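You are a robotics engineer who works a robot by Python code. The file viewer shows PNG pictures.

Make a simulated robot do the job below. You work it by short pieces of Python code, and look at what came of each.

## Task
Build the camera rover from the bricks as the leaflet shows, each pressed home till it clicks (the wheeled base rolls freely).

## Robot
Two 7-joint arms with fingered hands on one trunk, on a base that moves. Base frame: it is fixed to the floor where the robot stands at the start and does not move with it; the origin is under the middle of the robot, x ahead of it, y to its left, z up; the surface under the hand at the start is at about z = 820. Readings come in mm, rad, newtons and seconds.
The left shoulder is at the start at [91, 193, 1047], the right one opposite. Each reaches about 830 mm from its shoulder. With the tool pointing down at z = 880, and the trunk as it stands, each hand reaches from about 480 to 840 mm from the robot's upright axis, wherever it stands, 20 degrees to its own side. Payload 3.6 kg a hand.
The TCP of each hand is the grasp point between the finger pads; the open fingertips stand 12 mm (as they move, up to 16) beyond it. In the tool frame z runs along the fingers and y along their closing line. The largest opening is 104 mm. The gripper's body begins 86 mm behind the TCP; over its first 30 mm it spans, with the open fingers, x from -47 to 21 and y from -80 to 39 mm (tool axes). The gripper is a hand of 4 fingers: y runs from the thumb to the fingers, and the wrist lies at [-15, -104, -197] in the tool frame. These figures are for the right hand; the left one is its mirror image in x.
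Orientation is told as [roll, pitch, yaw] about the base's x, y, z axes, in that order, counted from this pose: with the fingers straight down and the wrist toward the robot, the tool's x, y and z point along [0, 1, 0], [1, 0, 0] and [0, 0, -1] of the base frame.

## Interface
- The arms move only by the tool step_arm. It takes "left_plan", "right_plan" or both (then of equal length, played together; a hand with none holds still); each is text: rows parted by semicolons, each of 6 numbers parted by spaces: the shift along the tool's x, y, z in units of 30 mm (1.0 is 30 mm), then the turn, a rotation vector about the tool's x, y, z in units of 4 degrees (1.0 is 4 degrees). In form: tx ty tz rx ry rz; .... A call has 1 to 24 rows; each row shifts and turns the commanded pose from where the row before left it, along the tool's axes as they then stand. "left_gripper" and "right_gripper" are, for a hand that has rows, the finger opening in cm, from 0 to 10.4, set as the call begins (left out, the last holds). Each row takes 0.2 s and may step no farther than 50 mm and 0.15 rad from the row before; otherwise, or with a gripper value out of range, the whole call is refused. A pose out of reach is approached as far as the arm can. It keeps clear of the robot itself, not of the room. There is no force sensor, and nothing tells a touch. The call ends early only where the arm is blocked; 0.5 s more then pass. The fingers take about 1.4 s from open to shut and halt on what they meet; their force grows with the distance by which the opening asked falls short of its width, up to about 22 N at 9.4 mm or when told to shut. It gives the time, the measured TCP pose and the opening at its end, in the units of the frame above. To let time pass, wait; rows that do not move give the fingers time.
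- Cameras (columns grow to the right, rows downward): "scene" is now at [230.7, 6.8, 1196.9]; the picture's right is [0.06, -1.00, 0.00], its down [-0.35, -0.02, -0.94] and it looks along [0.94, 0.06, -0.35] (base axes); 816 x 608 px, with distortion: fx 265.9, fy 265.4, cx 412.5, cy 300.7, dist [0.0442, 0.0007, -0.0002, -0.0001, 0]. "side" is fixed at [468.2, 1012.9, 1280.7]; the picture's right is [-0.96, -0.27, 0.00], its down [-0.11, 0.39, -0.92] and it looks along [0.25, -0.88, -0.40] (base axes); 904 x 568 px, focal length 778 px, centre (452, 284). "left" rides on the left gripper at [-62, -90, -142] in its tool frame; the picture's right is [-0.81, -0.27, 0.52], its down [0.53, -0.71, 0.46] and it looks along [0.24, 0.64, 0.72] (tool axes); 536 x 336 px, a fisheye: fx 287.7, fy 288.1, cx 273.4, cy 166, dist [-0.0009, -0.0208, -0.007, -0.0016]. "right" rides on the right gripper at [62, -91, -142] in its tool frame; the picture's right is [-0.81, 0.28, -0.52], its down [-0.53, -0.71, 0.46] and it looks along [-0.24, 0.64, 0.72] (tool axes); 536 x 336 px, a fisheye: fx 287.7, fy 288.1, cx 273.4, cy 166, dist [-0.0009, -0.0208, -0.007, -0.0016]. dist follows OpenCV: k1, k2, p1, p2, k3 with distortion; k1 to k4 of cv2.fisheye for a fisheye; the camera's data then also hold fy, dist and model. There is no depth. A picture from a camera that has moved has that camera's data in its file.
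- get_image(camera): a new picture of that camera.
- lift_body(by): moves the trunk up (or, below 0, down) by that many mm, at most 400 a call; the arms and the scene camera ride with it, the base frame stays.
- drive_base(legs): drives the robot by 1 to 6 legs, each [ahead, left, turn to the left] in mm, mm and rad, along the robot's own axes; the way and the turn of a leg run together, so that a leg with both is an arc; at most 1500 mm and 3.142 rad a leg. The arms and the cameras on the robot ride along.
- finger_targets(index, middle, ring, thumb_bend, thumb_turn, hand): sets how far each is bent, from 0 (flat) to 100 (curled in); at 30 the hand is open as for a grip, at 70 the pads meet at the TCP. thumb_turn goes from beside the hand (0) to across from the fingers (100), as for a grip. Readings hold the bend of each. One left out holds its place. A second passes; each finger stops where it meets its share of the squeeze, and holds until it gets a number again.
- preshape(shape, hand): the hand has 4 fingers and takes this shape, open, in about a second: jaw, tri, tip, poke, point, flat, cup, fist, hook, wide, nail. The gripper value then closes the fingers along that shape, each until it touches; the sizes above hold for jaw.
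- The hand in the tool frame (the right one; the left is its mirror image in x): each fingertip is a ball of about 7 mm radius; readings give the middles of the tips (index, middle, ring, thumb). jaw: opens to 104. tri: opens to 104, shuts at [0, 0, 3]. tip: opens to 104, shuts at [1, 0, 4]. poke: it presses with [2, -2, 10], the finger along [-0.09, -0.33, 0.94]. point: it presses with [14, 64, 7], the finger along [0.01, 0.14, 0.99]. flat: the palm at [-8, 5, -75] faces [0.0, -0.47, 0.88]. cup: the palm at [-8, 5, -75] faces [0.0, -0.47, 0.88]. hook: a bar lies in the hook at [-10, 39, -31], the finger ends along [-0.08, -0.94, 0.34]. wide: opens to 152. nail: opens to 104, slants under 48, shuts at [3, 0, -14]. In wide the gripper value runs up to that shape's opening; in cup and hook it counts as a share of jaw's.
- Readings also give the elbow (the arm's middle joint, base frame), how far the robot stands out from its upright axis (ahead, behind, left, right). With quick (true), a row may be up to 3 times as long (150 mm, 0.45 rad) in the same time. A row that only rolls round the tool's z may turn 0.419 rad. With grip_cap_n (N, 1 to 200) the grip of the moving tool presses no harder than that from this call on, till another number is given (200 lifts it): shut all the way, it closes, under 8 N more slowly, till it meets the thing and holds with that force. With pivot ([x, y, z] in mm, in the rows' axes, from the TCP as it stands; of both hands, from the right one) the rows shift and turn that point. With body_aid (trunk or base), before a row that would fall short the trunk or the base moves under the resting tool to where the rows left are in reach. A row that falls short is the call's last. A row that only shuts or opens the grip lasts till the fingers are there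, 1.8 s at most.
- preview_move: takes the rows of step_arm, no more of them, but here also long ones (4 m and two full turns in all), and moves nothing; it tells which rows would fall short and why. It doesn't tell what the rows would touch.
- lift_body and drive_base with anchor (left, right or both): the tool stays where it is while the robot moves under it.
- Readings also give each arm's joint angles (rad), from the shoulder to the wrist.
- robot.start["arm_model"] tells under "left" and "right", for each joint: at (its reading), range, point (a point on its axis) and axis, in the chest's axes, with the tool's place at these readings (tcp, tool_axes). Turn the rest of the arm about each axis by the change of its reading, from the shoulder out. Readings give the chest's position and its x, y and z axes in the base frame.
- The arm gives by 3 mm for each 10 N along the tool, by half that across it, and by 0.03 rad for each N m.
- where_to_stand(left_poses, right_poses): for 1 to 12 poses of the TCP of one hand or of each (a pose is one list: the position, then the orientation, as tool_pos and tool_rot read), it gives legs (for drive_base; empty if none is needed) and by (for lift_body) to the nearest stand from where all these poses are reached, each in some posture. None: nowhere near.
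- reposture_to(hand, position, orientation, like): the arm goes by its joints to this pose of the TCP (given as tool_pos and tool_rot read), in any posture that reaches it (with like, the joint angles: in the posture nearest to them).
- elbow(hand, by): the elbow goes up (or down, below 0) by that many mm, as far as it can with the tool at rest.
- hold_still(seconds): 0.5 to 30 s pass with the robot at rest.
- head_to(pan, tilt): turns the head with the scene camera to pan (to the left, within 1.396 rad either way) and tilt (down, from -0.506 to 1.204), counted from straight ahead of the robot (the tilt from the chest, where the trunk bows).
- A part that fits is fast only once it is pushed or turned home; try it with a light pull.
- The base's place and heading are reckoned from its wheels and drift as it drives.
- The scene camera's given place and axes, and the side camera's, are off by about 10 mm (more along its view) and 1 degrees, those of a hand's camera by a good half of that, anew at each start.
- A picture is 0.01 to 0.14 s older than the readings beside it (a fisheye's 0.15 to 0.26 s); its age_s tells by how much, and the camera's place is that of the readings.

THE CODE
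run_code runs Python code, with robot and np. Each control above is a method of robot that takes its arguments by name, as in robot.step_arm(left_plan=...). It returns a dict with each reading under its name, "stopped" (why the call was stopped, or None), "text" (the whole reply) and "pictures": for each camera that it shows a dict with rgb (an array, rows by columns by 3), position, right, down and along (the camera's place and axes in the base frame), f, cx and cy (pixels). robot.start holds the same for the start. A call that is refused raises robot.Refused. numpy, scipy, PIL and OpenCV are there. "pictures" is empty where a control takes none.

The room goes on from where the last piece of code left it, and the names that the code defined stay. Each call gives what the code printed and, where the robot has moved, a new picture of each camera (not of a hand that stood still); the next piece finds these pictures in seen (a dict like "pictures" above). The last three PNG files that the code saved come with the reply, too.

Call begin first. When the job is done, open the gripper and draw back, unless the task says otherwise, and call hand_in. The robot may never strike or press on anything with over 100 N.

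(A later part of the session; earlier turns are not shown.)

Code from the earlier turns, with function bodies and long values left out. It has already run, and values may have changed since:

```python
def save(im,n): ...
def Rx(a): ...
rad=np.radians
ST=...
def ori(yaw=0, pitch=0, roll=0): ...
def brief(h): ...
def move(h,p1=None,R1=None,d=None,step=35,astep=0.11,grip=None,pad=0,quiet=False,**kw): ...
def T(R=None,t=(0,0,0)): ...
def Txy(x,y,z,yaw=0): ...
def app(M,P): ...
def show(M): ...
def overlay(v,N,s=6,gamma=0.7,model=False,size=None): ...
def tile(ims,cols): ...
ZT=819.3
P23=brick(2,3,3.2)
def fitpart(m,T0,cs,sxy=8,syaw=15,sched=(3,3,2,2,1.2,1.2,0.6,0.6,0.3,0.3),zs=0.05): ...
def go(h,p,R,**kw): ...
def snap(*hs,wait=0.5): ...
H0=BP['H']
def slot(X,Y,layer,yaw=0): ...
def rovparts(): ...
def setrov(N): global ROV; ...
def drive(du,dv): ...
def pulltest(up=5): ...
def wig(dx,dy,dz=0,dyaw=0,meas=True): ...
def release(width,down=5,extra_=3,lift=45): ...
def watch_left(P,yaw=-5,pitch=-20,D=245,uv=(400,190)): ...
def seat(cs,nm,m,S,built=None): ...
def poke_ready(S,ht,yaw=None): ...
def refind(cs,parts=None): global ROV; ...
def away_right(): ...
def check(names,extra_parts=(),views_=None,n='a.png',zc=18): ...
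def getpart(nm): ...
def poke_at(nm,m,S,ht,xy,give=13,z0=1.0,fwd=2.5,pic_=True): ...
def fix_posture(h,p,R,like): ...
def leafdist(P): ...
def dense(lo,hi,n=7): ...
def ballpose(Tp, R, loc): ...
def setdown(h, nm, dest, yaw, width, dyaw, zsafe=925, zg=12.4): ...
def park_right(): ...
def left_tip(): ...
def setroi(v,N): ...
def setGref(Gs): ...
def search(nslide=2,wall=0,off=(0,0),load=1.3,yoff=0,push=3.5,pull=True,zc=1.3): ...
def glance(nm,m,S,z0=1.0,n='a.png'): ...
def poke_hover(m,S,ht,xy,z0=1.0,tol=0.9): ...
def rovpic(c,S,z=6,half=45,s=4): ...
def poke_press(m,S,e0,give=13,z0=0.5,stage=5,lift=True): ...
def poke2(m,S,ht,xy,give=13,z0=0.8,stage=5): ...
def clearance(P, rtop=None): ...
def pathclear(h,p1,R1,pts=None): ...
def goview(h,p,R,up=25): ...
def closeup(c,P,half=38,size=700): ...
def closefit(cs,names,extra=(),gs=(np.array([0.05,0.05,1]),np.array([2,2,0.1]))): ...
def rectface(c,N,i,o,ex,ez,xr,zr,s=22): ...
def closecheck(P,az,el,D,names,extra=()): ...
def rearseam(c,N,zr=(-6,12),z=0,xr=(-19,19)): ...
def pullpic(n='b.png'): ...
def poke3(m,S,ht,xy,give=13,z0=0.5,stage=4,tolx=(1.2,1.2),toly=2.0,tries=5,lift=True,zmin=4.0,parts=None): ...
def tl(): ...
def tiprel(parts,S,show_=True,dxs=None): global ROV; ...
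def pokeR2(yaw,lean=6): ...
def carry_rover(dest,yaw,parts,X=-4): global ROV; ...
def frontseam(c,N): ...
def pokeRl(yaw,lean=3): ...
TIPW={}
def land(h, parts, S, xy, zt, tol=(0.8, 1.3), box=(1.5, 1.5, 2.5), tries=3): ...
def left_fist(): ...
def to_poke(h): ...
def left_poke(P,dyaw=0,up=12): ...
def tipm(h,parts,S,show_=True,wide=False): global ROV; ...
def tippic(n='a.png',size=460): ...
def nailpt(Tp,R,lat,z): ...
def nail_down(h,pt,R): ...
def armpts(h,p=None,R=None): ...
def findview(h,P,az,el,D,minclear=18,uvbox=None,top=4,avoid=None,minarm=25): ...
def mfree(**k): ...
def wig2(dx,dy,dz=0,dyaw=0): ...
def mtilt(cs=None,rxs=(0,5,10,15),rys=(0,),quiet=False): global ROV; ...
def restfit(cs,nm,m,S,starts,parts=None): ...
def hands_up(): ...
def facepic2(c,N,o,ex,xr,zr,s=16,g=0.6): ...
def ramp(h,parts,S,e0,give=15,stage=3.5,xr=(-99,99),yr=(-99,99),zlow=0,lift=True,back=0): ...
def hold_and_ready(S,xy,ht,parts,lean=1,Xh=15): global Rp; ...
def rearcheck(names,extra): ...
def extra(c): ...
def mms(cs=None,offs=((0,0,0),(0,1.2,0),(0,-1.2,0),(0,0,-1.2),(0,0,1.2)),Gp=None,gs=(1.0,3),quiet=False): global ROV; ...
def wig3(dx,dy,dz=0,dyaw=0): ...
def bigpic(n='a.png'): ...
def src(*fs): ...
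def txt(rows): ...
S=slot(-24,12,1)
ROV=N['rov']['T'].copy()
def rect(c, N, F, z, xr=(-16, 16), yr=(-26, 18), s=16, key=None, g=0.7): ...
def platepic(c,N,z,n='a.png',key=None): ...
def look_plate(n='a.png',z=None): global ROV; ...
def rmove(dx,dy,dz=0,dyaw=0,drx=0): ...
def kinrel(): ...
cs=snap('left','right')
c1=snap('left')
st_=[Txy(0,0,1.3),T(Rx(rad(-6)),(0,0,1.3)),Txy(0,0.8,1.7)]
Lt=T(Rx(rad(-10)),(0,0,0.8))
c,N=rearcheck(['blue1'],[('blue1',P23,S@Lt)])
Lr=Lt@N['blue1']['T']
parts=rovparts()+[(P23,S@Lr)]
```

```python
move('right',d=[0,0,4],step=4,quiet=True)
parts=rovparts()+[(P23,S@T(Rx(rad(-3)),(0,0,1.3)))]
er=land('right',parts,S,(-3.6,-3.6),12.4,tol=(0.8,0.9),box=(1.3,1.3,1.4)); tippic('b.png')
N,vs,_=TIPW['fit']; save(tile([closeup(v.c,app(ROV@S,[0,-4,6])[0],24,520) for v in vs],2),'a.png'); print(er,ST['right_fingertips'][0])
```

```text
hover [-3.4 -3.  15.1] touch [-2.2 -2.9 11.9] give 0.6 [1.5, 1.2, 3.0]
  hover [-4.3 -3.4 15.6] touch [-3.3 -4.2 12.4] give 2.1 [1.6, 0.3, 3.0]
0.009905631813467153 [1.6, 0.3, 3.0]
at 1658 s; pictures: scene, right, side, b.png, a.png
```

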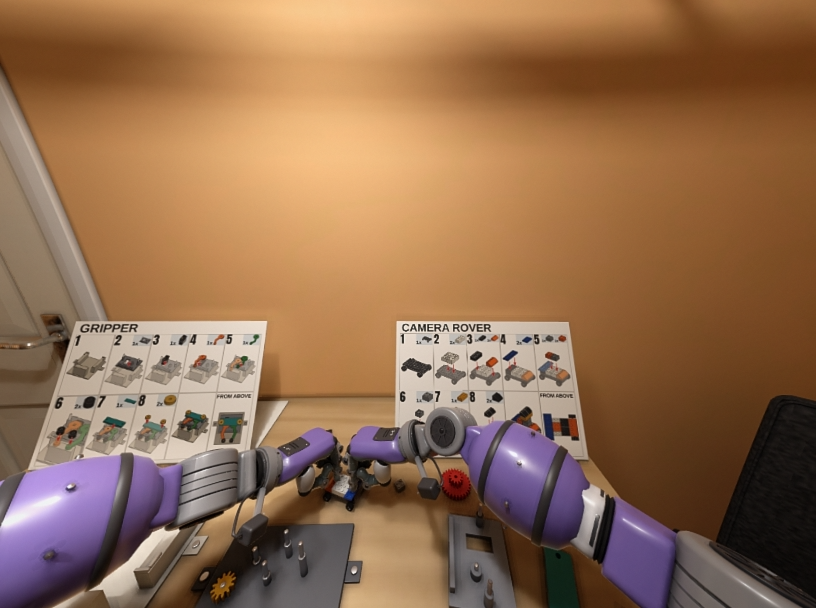

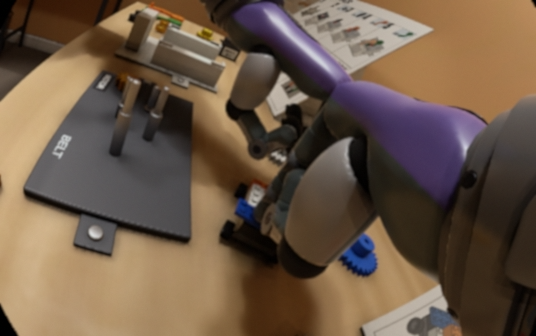

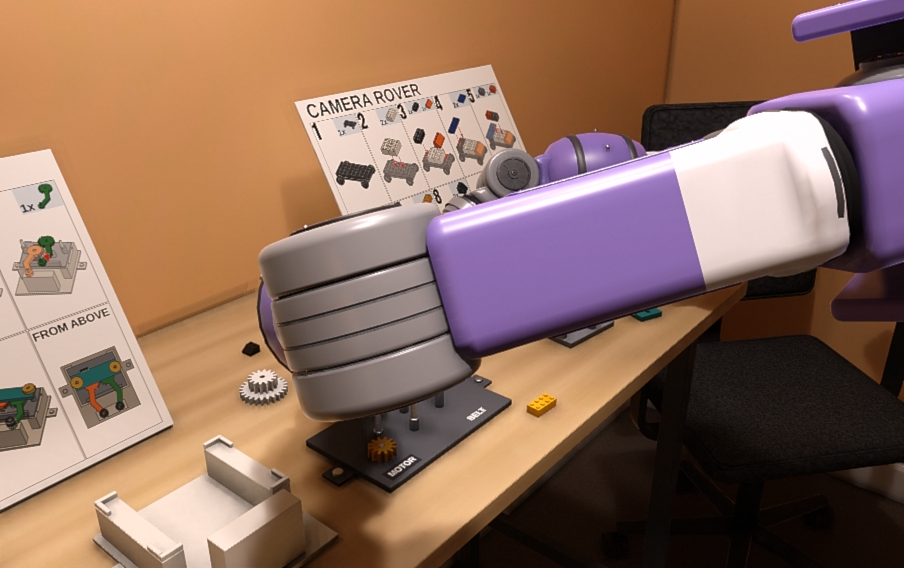

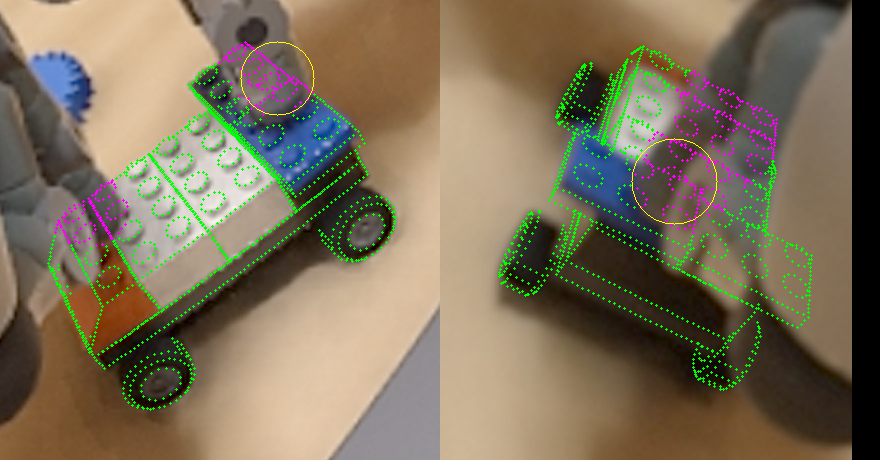

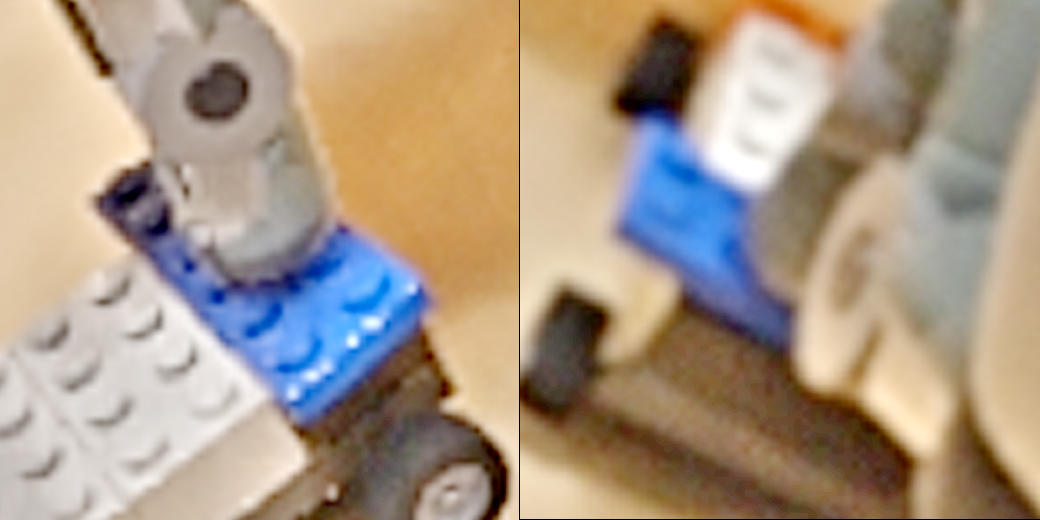

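```python
parts=rovparts()+[(P23,S@Txy(0,0,0.4))]
ims=ramp('right',parts,S,er-0.5,give=13,stage=3.5,zlow=7,yr=(-9,-0.5),xr=(-8,4),back=0.12); save(tile(ims,2),'b.png')
hands_up()
c,N=rearcheck(['blue1','blue2'],[('blue1',P23,S)])
```

```text
~13 N tip [-3.9 -3.7 11.5] rov [612.56 554.04  70.04] cost 1.43 [1.6, 0.6, 3.1]
   ~23 N tip [-3.3 -4.1 11.1] rov [611.48 553.76  70.14] cost 1.42 [1.6, -0.4, 3.7]
   ~36 N tip [-6.1 -3.7 10.9] rov [612.36 554.97  70.14] cost 1.42 [1.7, 2.9, 3.8]
   ~41 N tip [-6.5 -3.5 10.5] rov [612.43 555.31  70.14] cost 1.44 [2.6, 4.1, 3.7]
blue1 [-0.01 -0.    0.06  1.51  1.4  -0.02] sd [0.05 0.04 0.07 0.22 0.26 0.1 ]
blue2 [-0.01 -0.04  0.22 12.8   5.89  0.69] sd [0.05 0.05 0.12 0.53 0.62 0.1 ]
at 1681 s; pictures: scene, right, left, side, b.png, a.png
```

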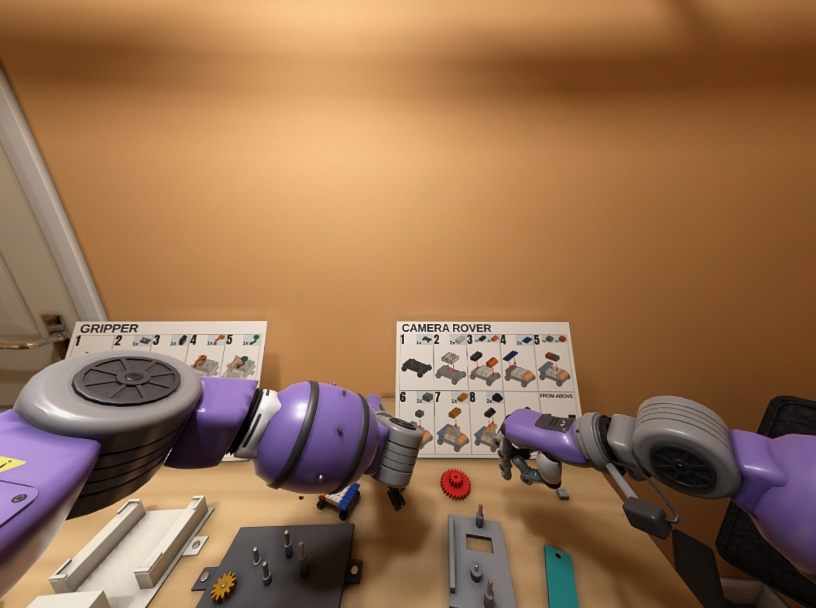

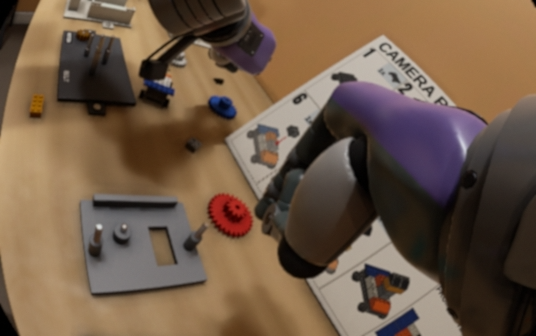

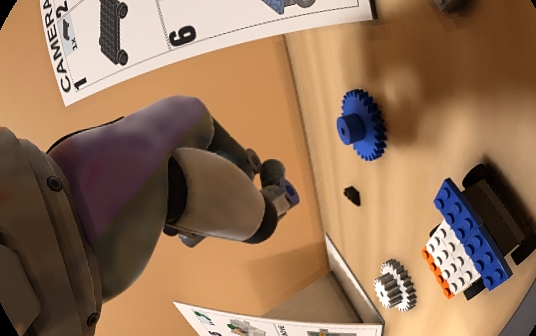

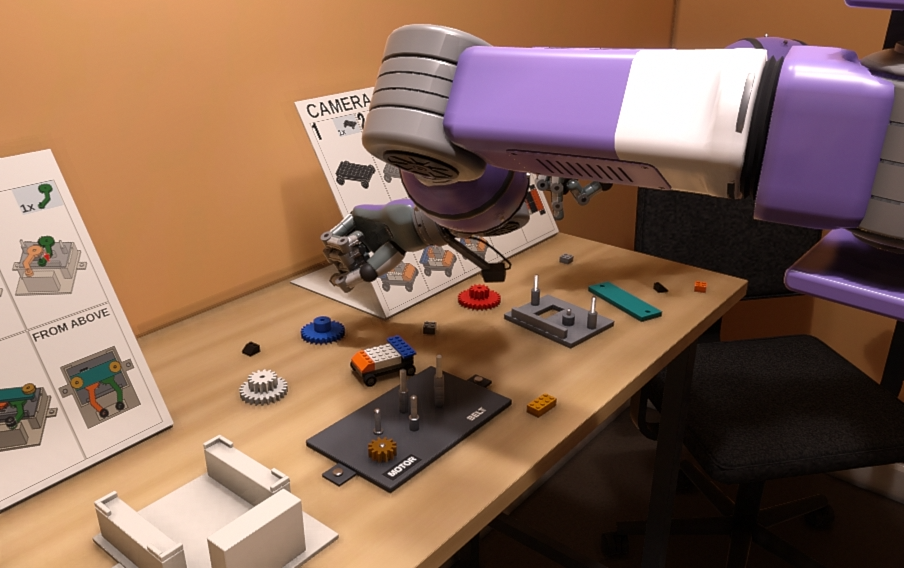

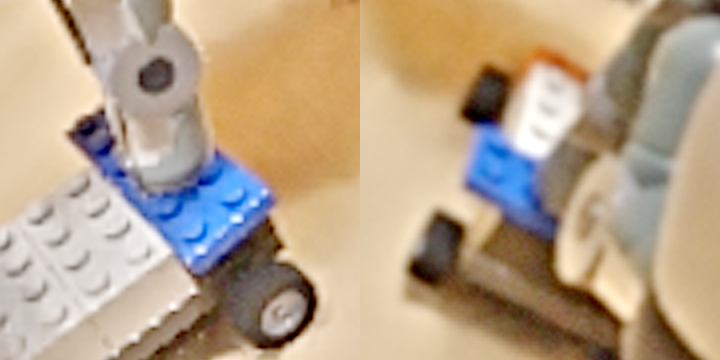

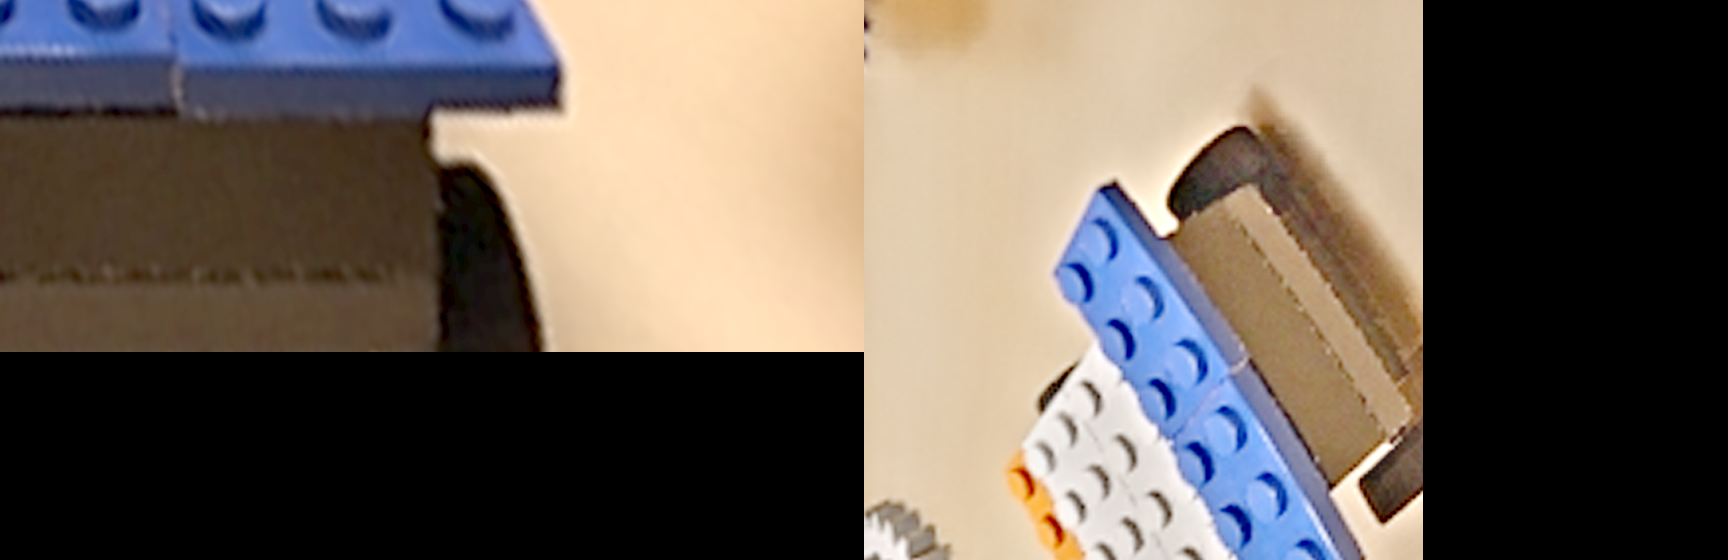

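```python
def wide_refind(cs,parts,base,dxs=(0,-8,-16,-24,-32,8,16),dys=(0,),dyaws=(0,)):
    global ROV
    res=[fitpart(parts,base@Txy(dx,dy,0,dw),cs,sxy=8,syaw=8,sched=(5,4,3,2,2,1.2),zs=0.5) for dx in dxs for dy in dys for dw in dyaws]
    N,vs,cost=min(res,key=lambda a:a[2]); r_=show(N['o']['T']); ROV=Txy(r_[0],r_[1],ZT,r_[5]); print('rover',r_,[round(float(r[2]),2) for r in res]); return N,vs
N,vs=wide_refind([c],rovparts()+[(P23,S)],Txy(612.4,555.3,ZT,70.1))
N,vs=closefit([c],['blue1','blue2'],[('blue1',P23,S)]); print(setrov(N))
save(tile([facepic2(c,N,[-31.9,0,H0],[0,-1,0],(-27,27),(-5,17)),overlay(vs[0],N,size=600)],2),'a.png')
```

```text
rover [608.48 541.82 814.47   0.     0.    69.04] [2.01, 2.19, 1.92, 1.55, 1.52, 2.37, 1.78]
blue1 [-0.02 -0.03 -2.77  1.53 -1.72 -0.03] sd [0.05 0.05 0.1  0.54 0.54 0.1 ]
blue2 [-0.01 -0.   -3.81  0.71 -1.19 -0.03] sd [0.05 0.05 0.22 1.17 1.39 0.1 ]
[617.8  561.09 803.97   0.01  -0.01  70.9 ]
at 1681 s; pictures: a.png
```

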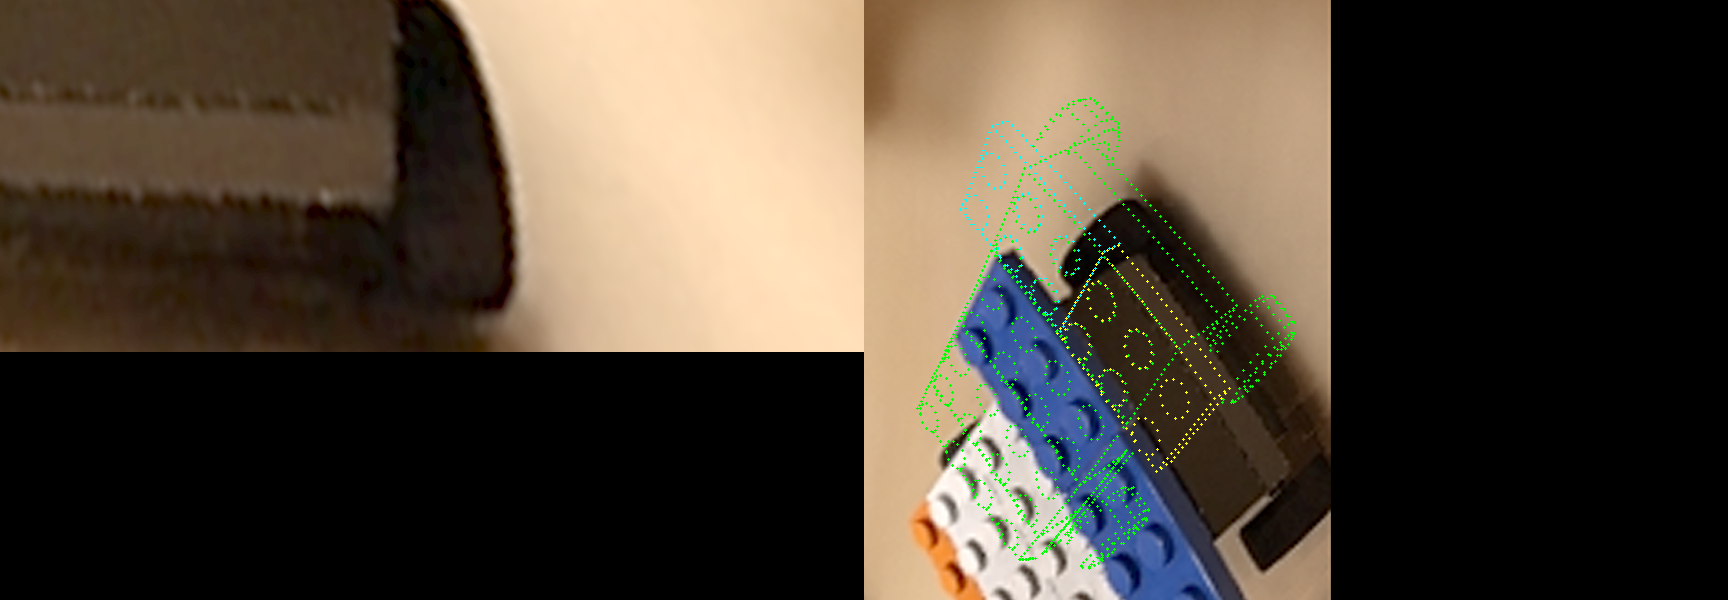

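```python
N,vs=wide_refind([c],rovparts()+[(P23,S)],Txy(612.4,555.3,ZT,70.1),dxs=(0,-8),dys=(12,18),dyaws=(0,))
N,vs=closefit([c],['blue1','blue2'],[('blue1',P23,S)]); print(setrov(N))
save(tile([facepic2(c,N,[-31.9,0,H0],[0,-1,0],(-27,27),(-5,17)),overlay(vs[0],N,size=600)],2),'a.png')
```

```text
rover [597.36 562.29 819.08   0.     0.01  68.  ] [1.33, 1.33, 2.44, 2.31]
blue1 [ 0.01  0.02  0.45  0.4   3.41 -0.01] sd [0.05 0.03 0.05 0.18 0.21 0.1 ]
blue2 [ 0.03  0.02  0.06 -0.2   1.69  0.  ] sd [0.05 0.03 0.05 0.18 0.21 0.09]
[597.   561.79 819.07  -0.01  -0.03  68.07]
at 1681 s; pictures: a.png
```

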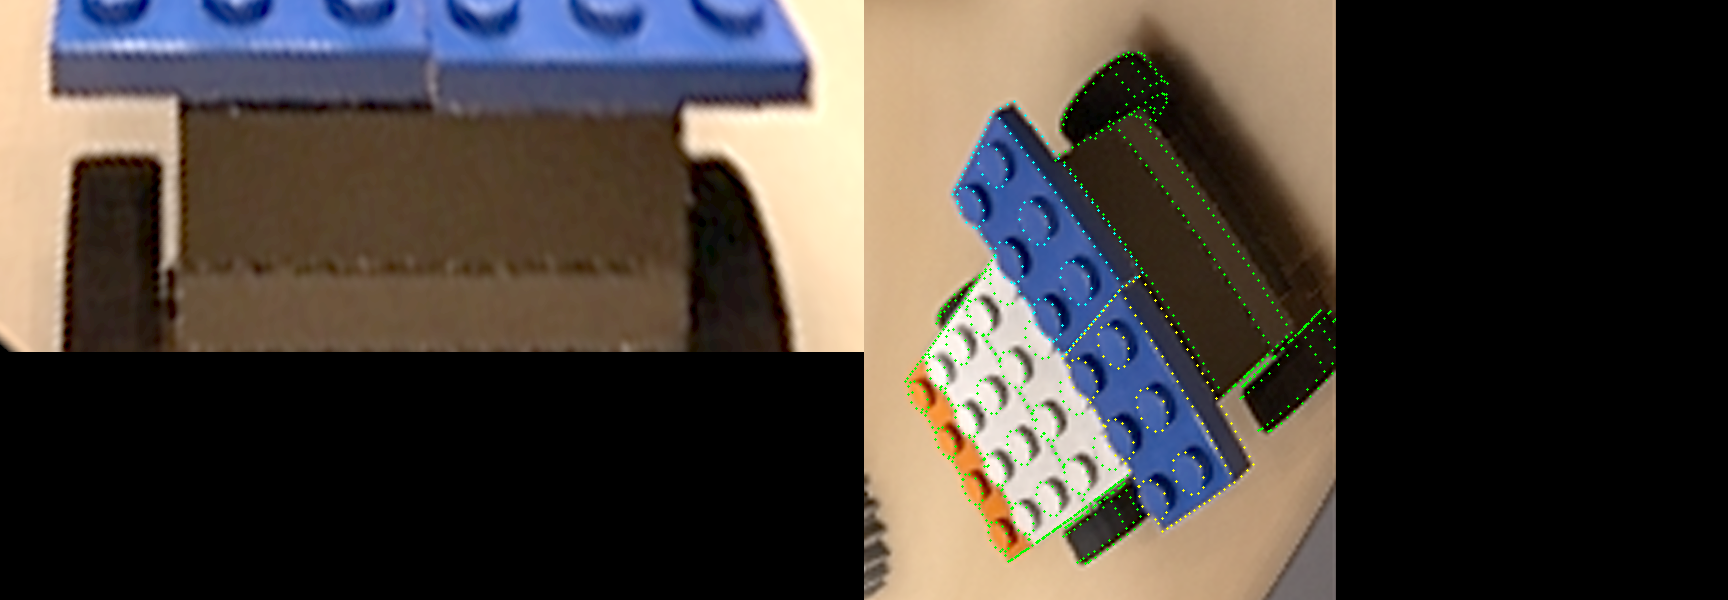

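```python
parts=rovparts()+[(P23,S@Txy(0,0,0.4))]
move('left',d=[0,0,25],quiet=True); go('left',[590,655,960],ori(-15,-10),quiet=True,astep=0.09)
hold_and_ready(S,(-4.5,-4),3.2,parts)
er=land('right',parts,S,(-4.8,-4),11.7,tol=(0.9,1.0),box=(1.5,1.5,1.8)); tippic('b.png')
N,vs,_=TIPW['fit']; save(tile([closeup(v.c,app(ROV@S,[0,-4,6])[0],24,520) for v in vs],2),'a.png'); print(er,ST['right_fingertips'][0]); brief('left'); brief('right')
```

```text
left [-2.5  0.9  3.6] [ -7.3  -3.1 -40.4] [71.0, 93.0, 95.0, 100.0, 100.0]
  hover [-0.4  0.2 19.7] touch [-0.   0.4 17.5] give 2.1 [-2.5, 0.9, 3.6]
   ~16 N tip [-0.2  0.3 17.6] rov [597.65 559.68  68.16] cost 1.51 [-1.8, 0.5, 2.9]
   tip [-4.9  2.3 23. ] rov [597.7  559.79  68.19] give -1.3 cost [1.48, 0.79] [2.2, 1.8, 3.4]
  hover [-5.5 -3.9 14. ] touch [-4.  -2.9 11.5] give 0.5 [1.1, 3.0, 4.1]
-1.3547089712628804 [1.1, 3.0, 4.1]
left [603.4 577.4 855.1] [ -5.3 -22.6 -36.2] err [-1.3 -2.7  2.9] [-0.04 -0.36 -0.1 ] open 0.0 stop None t 1705.7
right [581.4 535.5 859. ] [  5.4 -20.6  67.4] err [-3.4  4.6 -0.8] [ 0.25 -0.21  0.21] open 0.0 stop None t 1705.7
at 1707 s; pictures: scene, right, left, side, b.png, a.png
```

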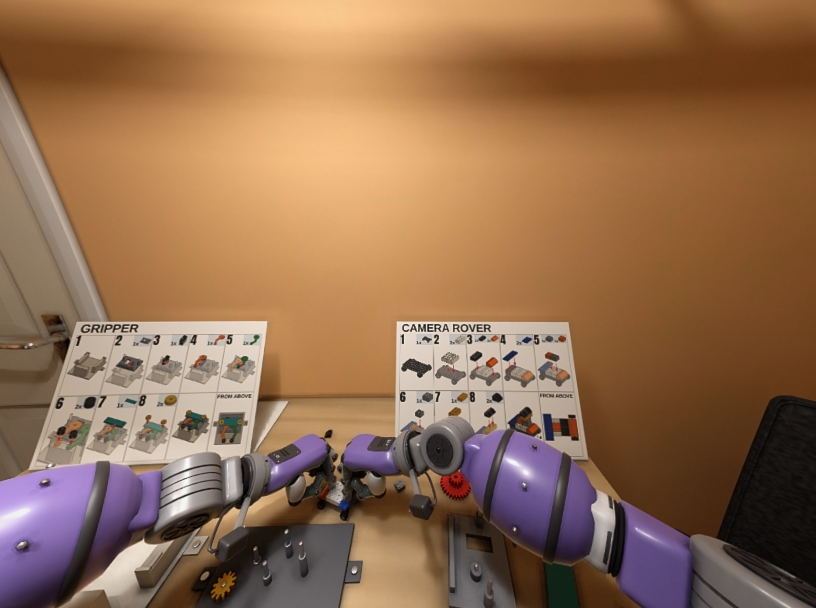

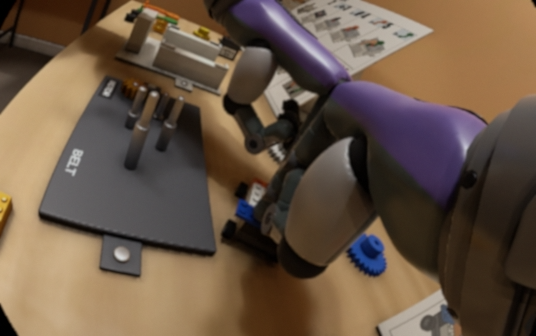

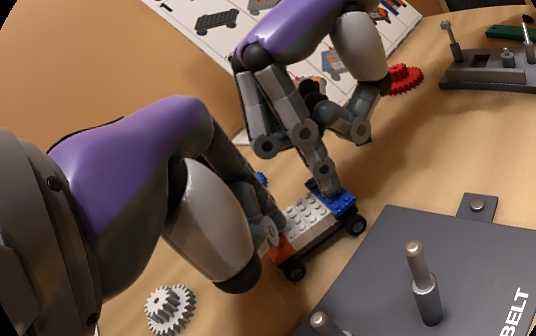

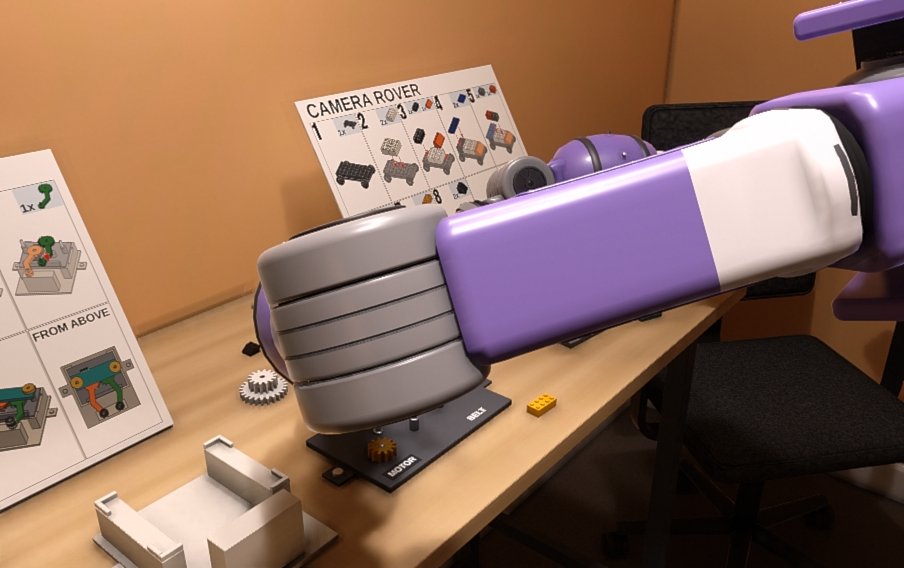

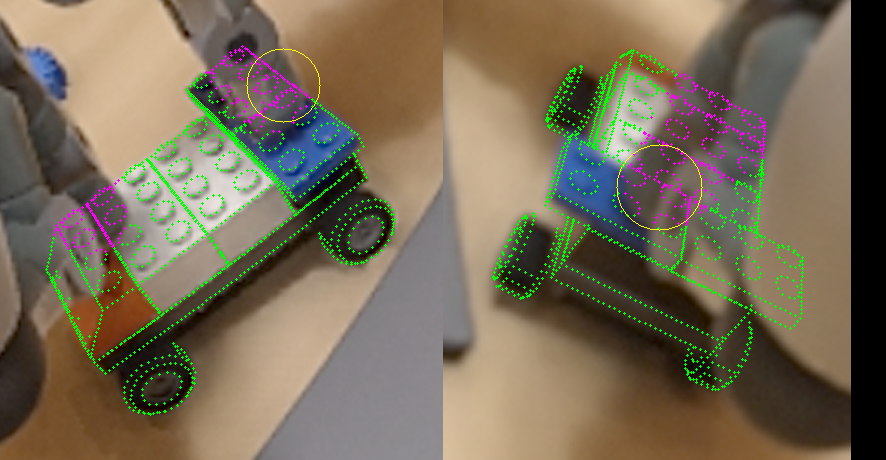

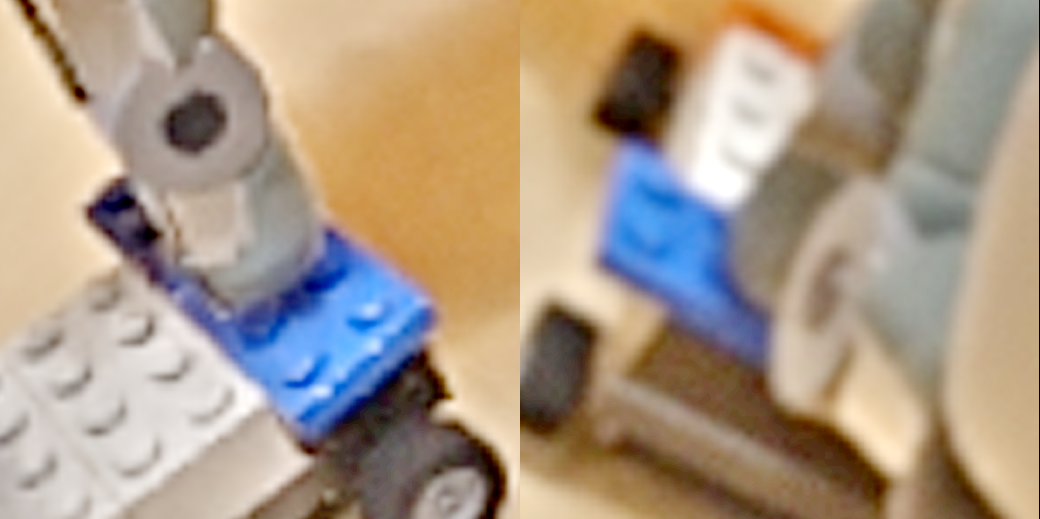

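```python
move('right',d=[0,0,4],step=4,quiet=True)
er=land('right',parts,S,(-7.3,-4),11.5,tol=(0.9,1.0),box=(1.5,1.5,1.8)); tippic('b.png')
N,vs,_=TIPW['fit']; save(tile([closeup(v.c,app(ROV@S,[0,-4,6])[0],24,520) for v in vs],2),'a.png'); print(er,ST['right_fingertips'][0])
```

```text
hover [-6.9 -4.1 14.3] touch [-7.4 -3.8 11.2] give 0.6 [1.8, 1.0, 3.0]
-1.5 [1.8, 1.0, 3.0]
at 1711 s; pictures: scene, right, side, b.png, a.png
```

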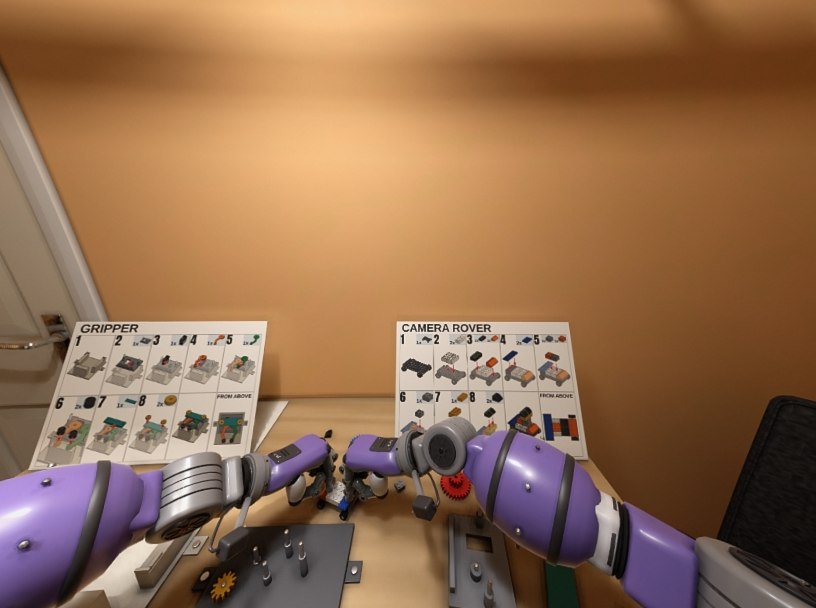

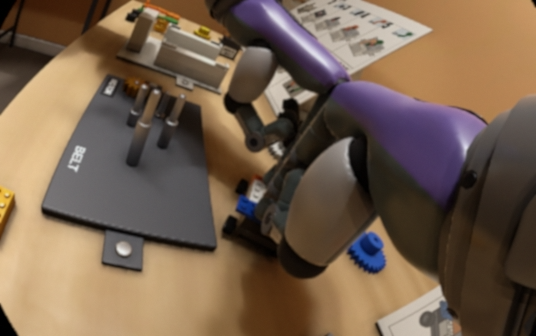

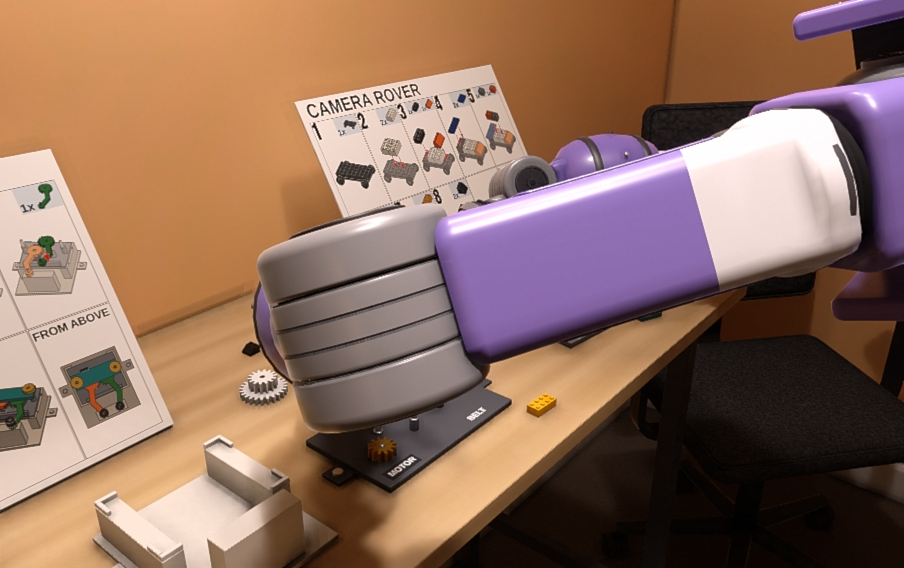

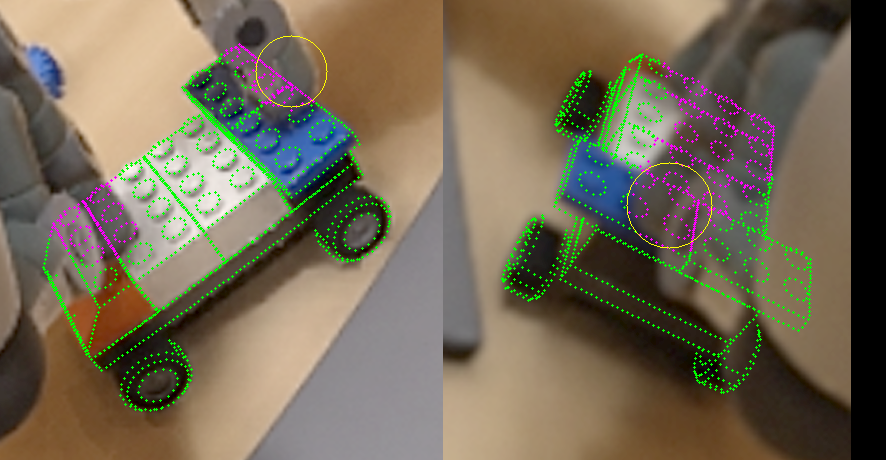

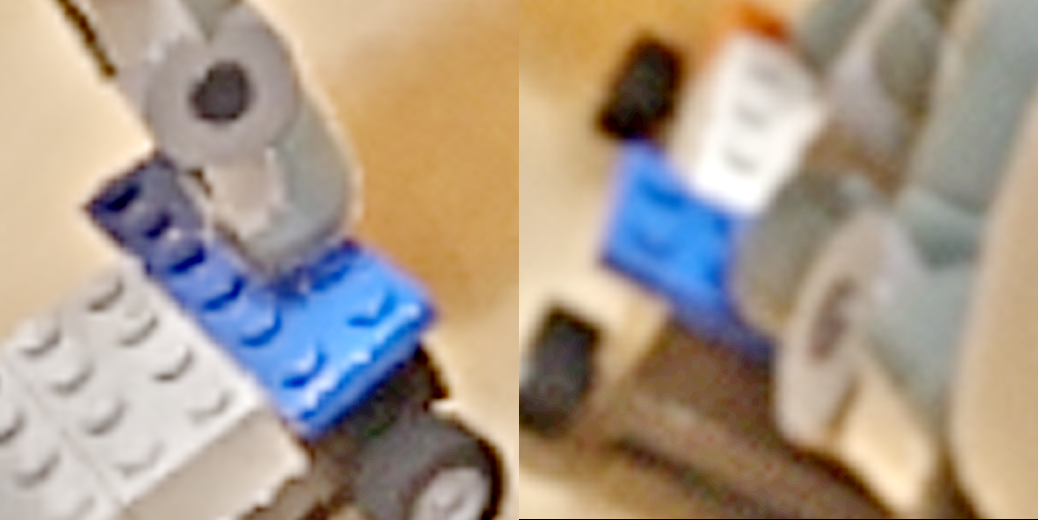

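```python
ims=ramp('right',parts,S,er,give=13,stage=3.0,zlow=8.5,yr=(-8,0),xr=(-9.8,0),back=0.0); save(tile(ims,2),'b.png')
t=tipm('left',parts,slot(15,0,0))[0]; tippic('a.png'); brief('left')
```

```text
~8 N tip [-5.9 -4.3 10.2] rov [597.05 558.93  68.3 ] cost 1.44 [1.8, 1.0, 3.0]
   ~19 N tip [-8.3 -3.6  9.7] rov [597.96 561.04  68.33] cost 1.45 [1.8, 1.0, 3.0]
   ~29 N tip [-6.9 -3.7  9.9] rov [597.37 560.08  68.4 ] cost 1.44 [2.5, 0.3, 3.1]
   ~42 N tip [-7.1 -3.7 10. ] rov [597.93 561.19  68.26] cost 1.5 [2.3, 0.5, 2.8]
   tip [10.4  1.2 16.7] rov [594.05 550.2   68.75] give 2.4 cost [1.48, 0.89] [-3.6, -8.4, -0.4]
left [602.  576.7 854.6] [ -5.6 -22.3 -36.2] err [-2.6 -3.4  2.4] [-0.04 -0.   -0.18] open 0.0 stop None t 1722.7
at 1723 s; pictures: scene, right, side, b.png, a.png
```

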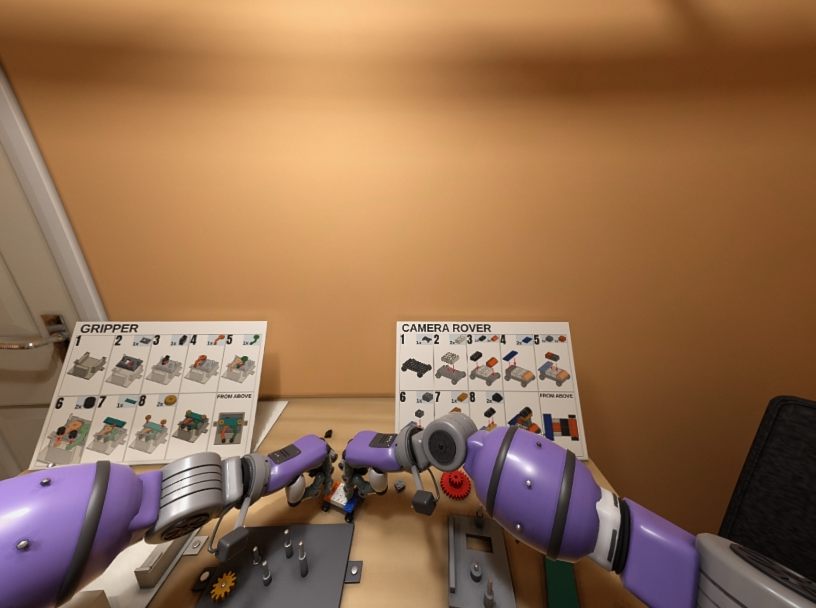

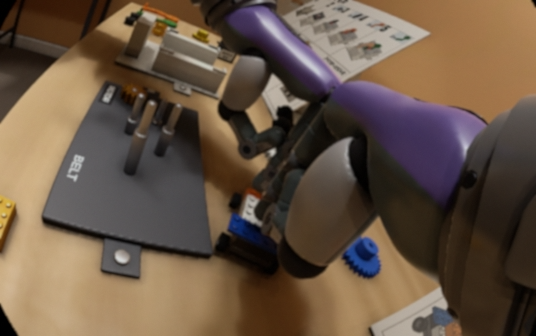

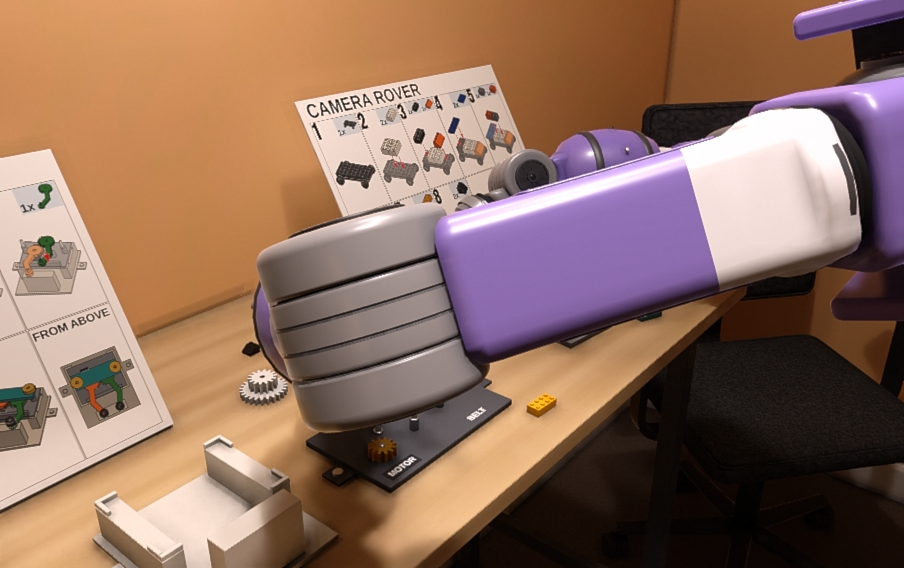

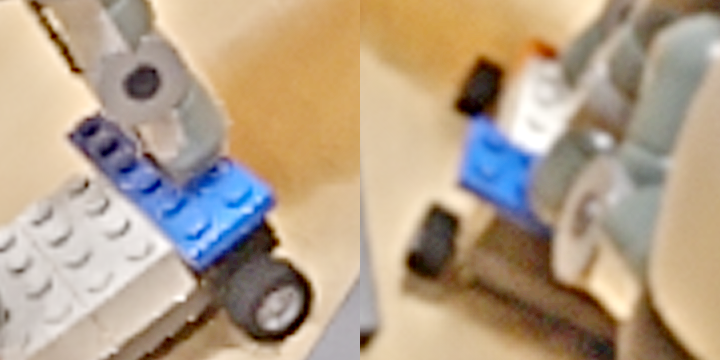

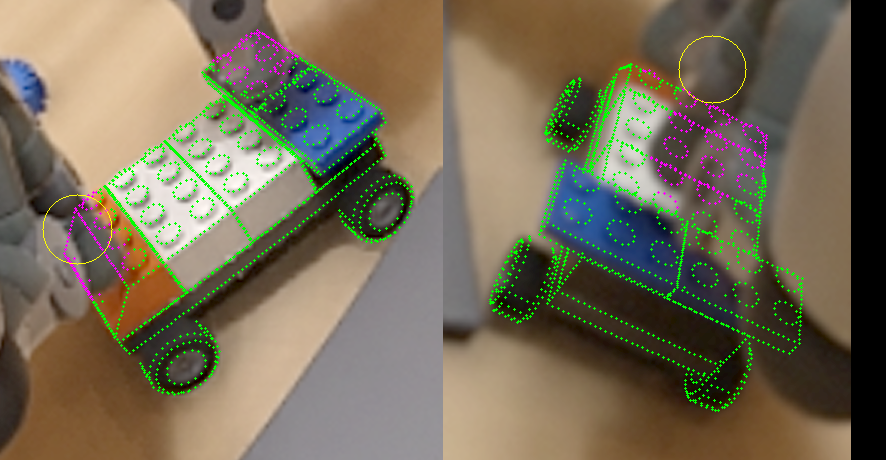

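```python
move('left',d=[0,0,8],step=2,quiet=True); print(ST['left_fingertips'][0]); move('left',d=[0,5,25],step=8,quiet=True); print(ST['left_fingertips'][0])
move('right',d=[0,0,35],step=8,quiet=True); cs=snap('left','right'); N,vs=wide_refind(cs,rovparts()+[(P23,S)],ROV,dxs=(0,-8,8),dys=(0,8))
go('right',[570,400,965],ori(55,-20),quiet=True); park_right(); left_fist()
c,N=rearcheck(['blue1','blue2'],[('blue1',P23,S)]); print(show(ROV))
```

```text
[-2.6, -2.7, 2.0]
[-3.6, 0.1, 3.3]
rover [593.38 550.47 819.27  -0.    -0.    68.63] [1.11, 1.11, 1.11, 1.11, 1.11, 1.41]
blue1 [ 0.01  0.03 -0.15  0.3  -0.05 -0.01] sd [0.05 0.03 0.05 0.18 0.21 0.09]
blue2 [ 0.01 -0.01 -0.25 -0.17  0.7   0.02] sd [0.05 0.04 0.05 0.18 0.21 0.1 ]
[594.57 551.55 819.3    0.     0.    68.65]
at 1737 s; pictures: scene, right, left, side, a.png
```

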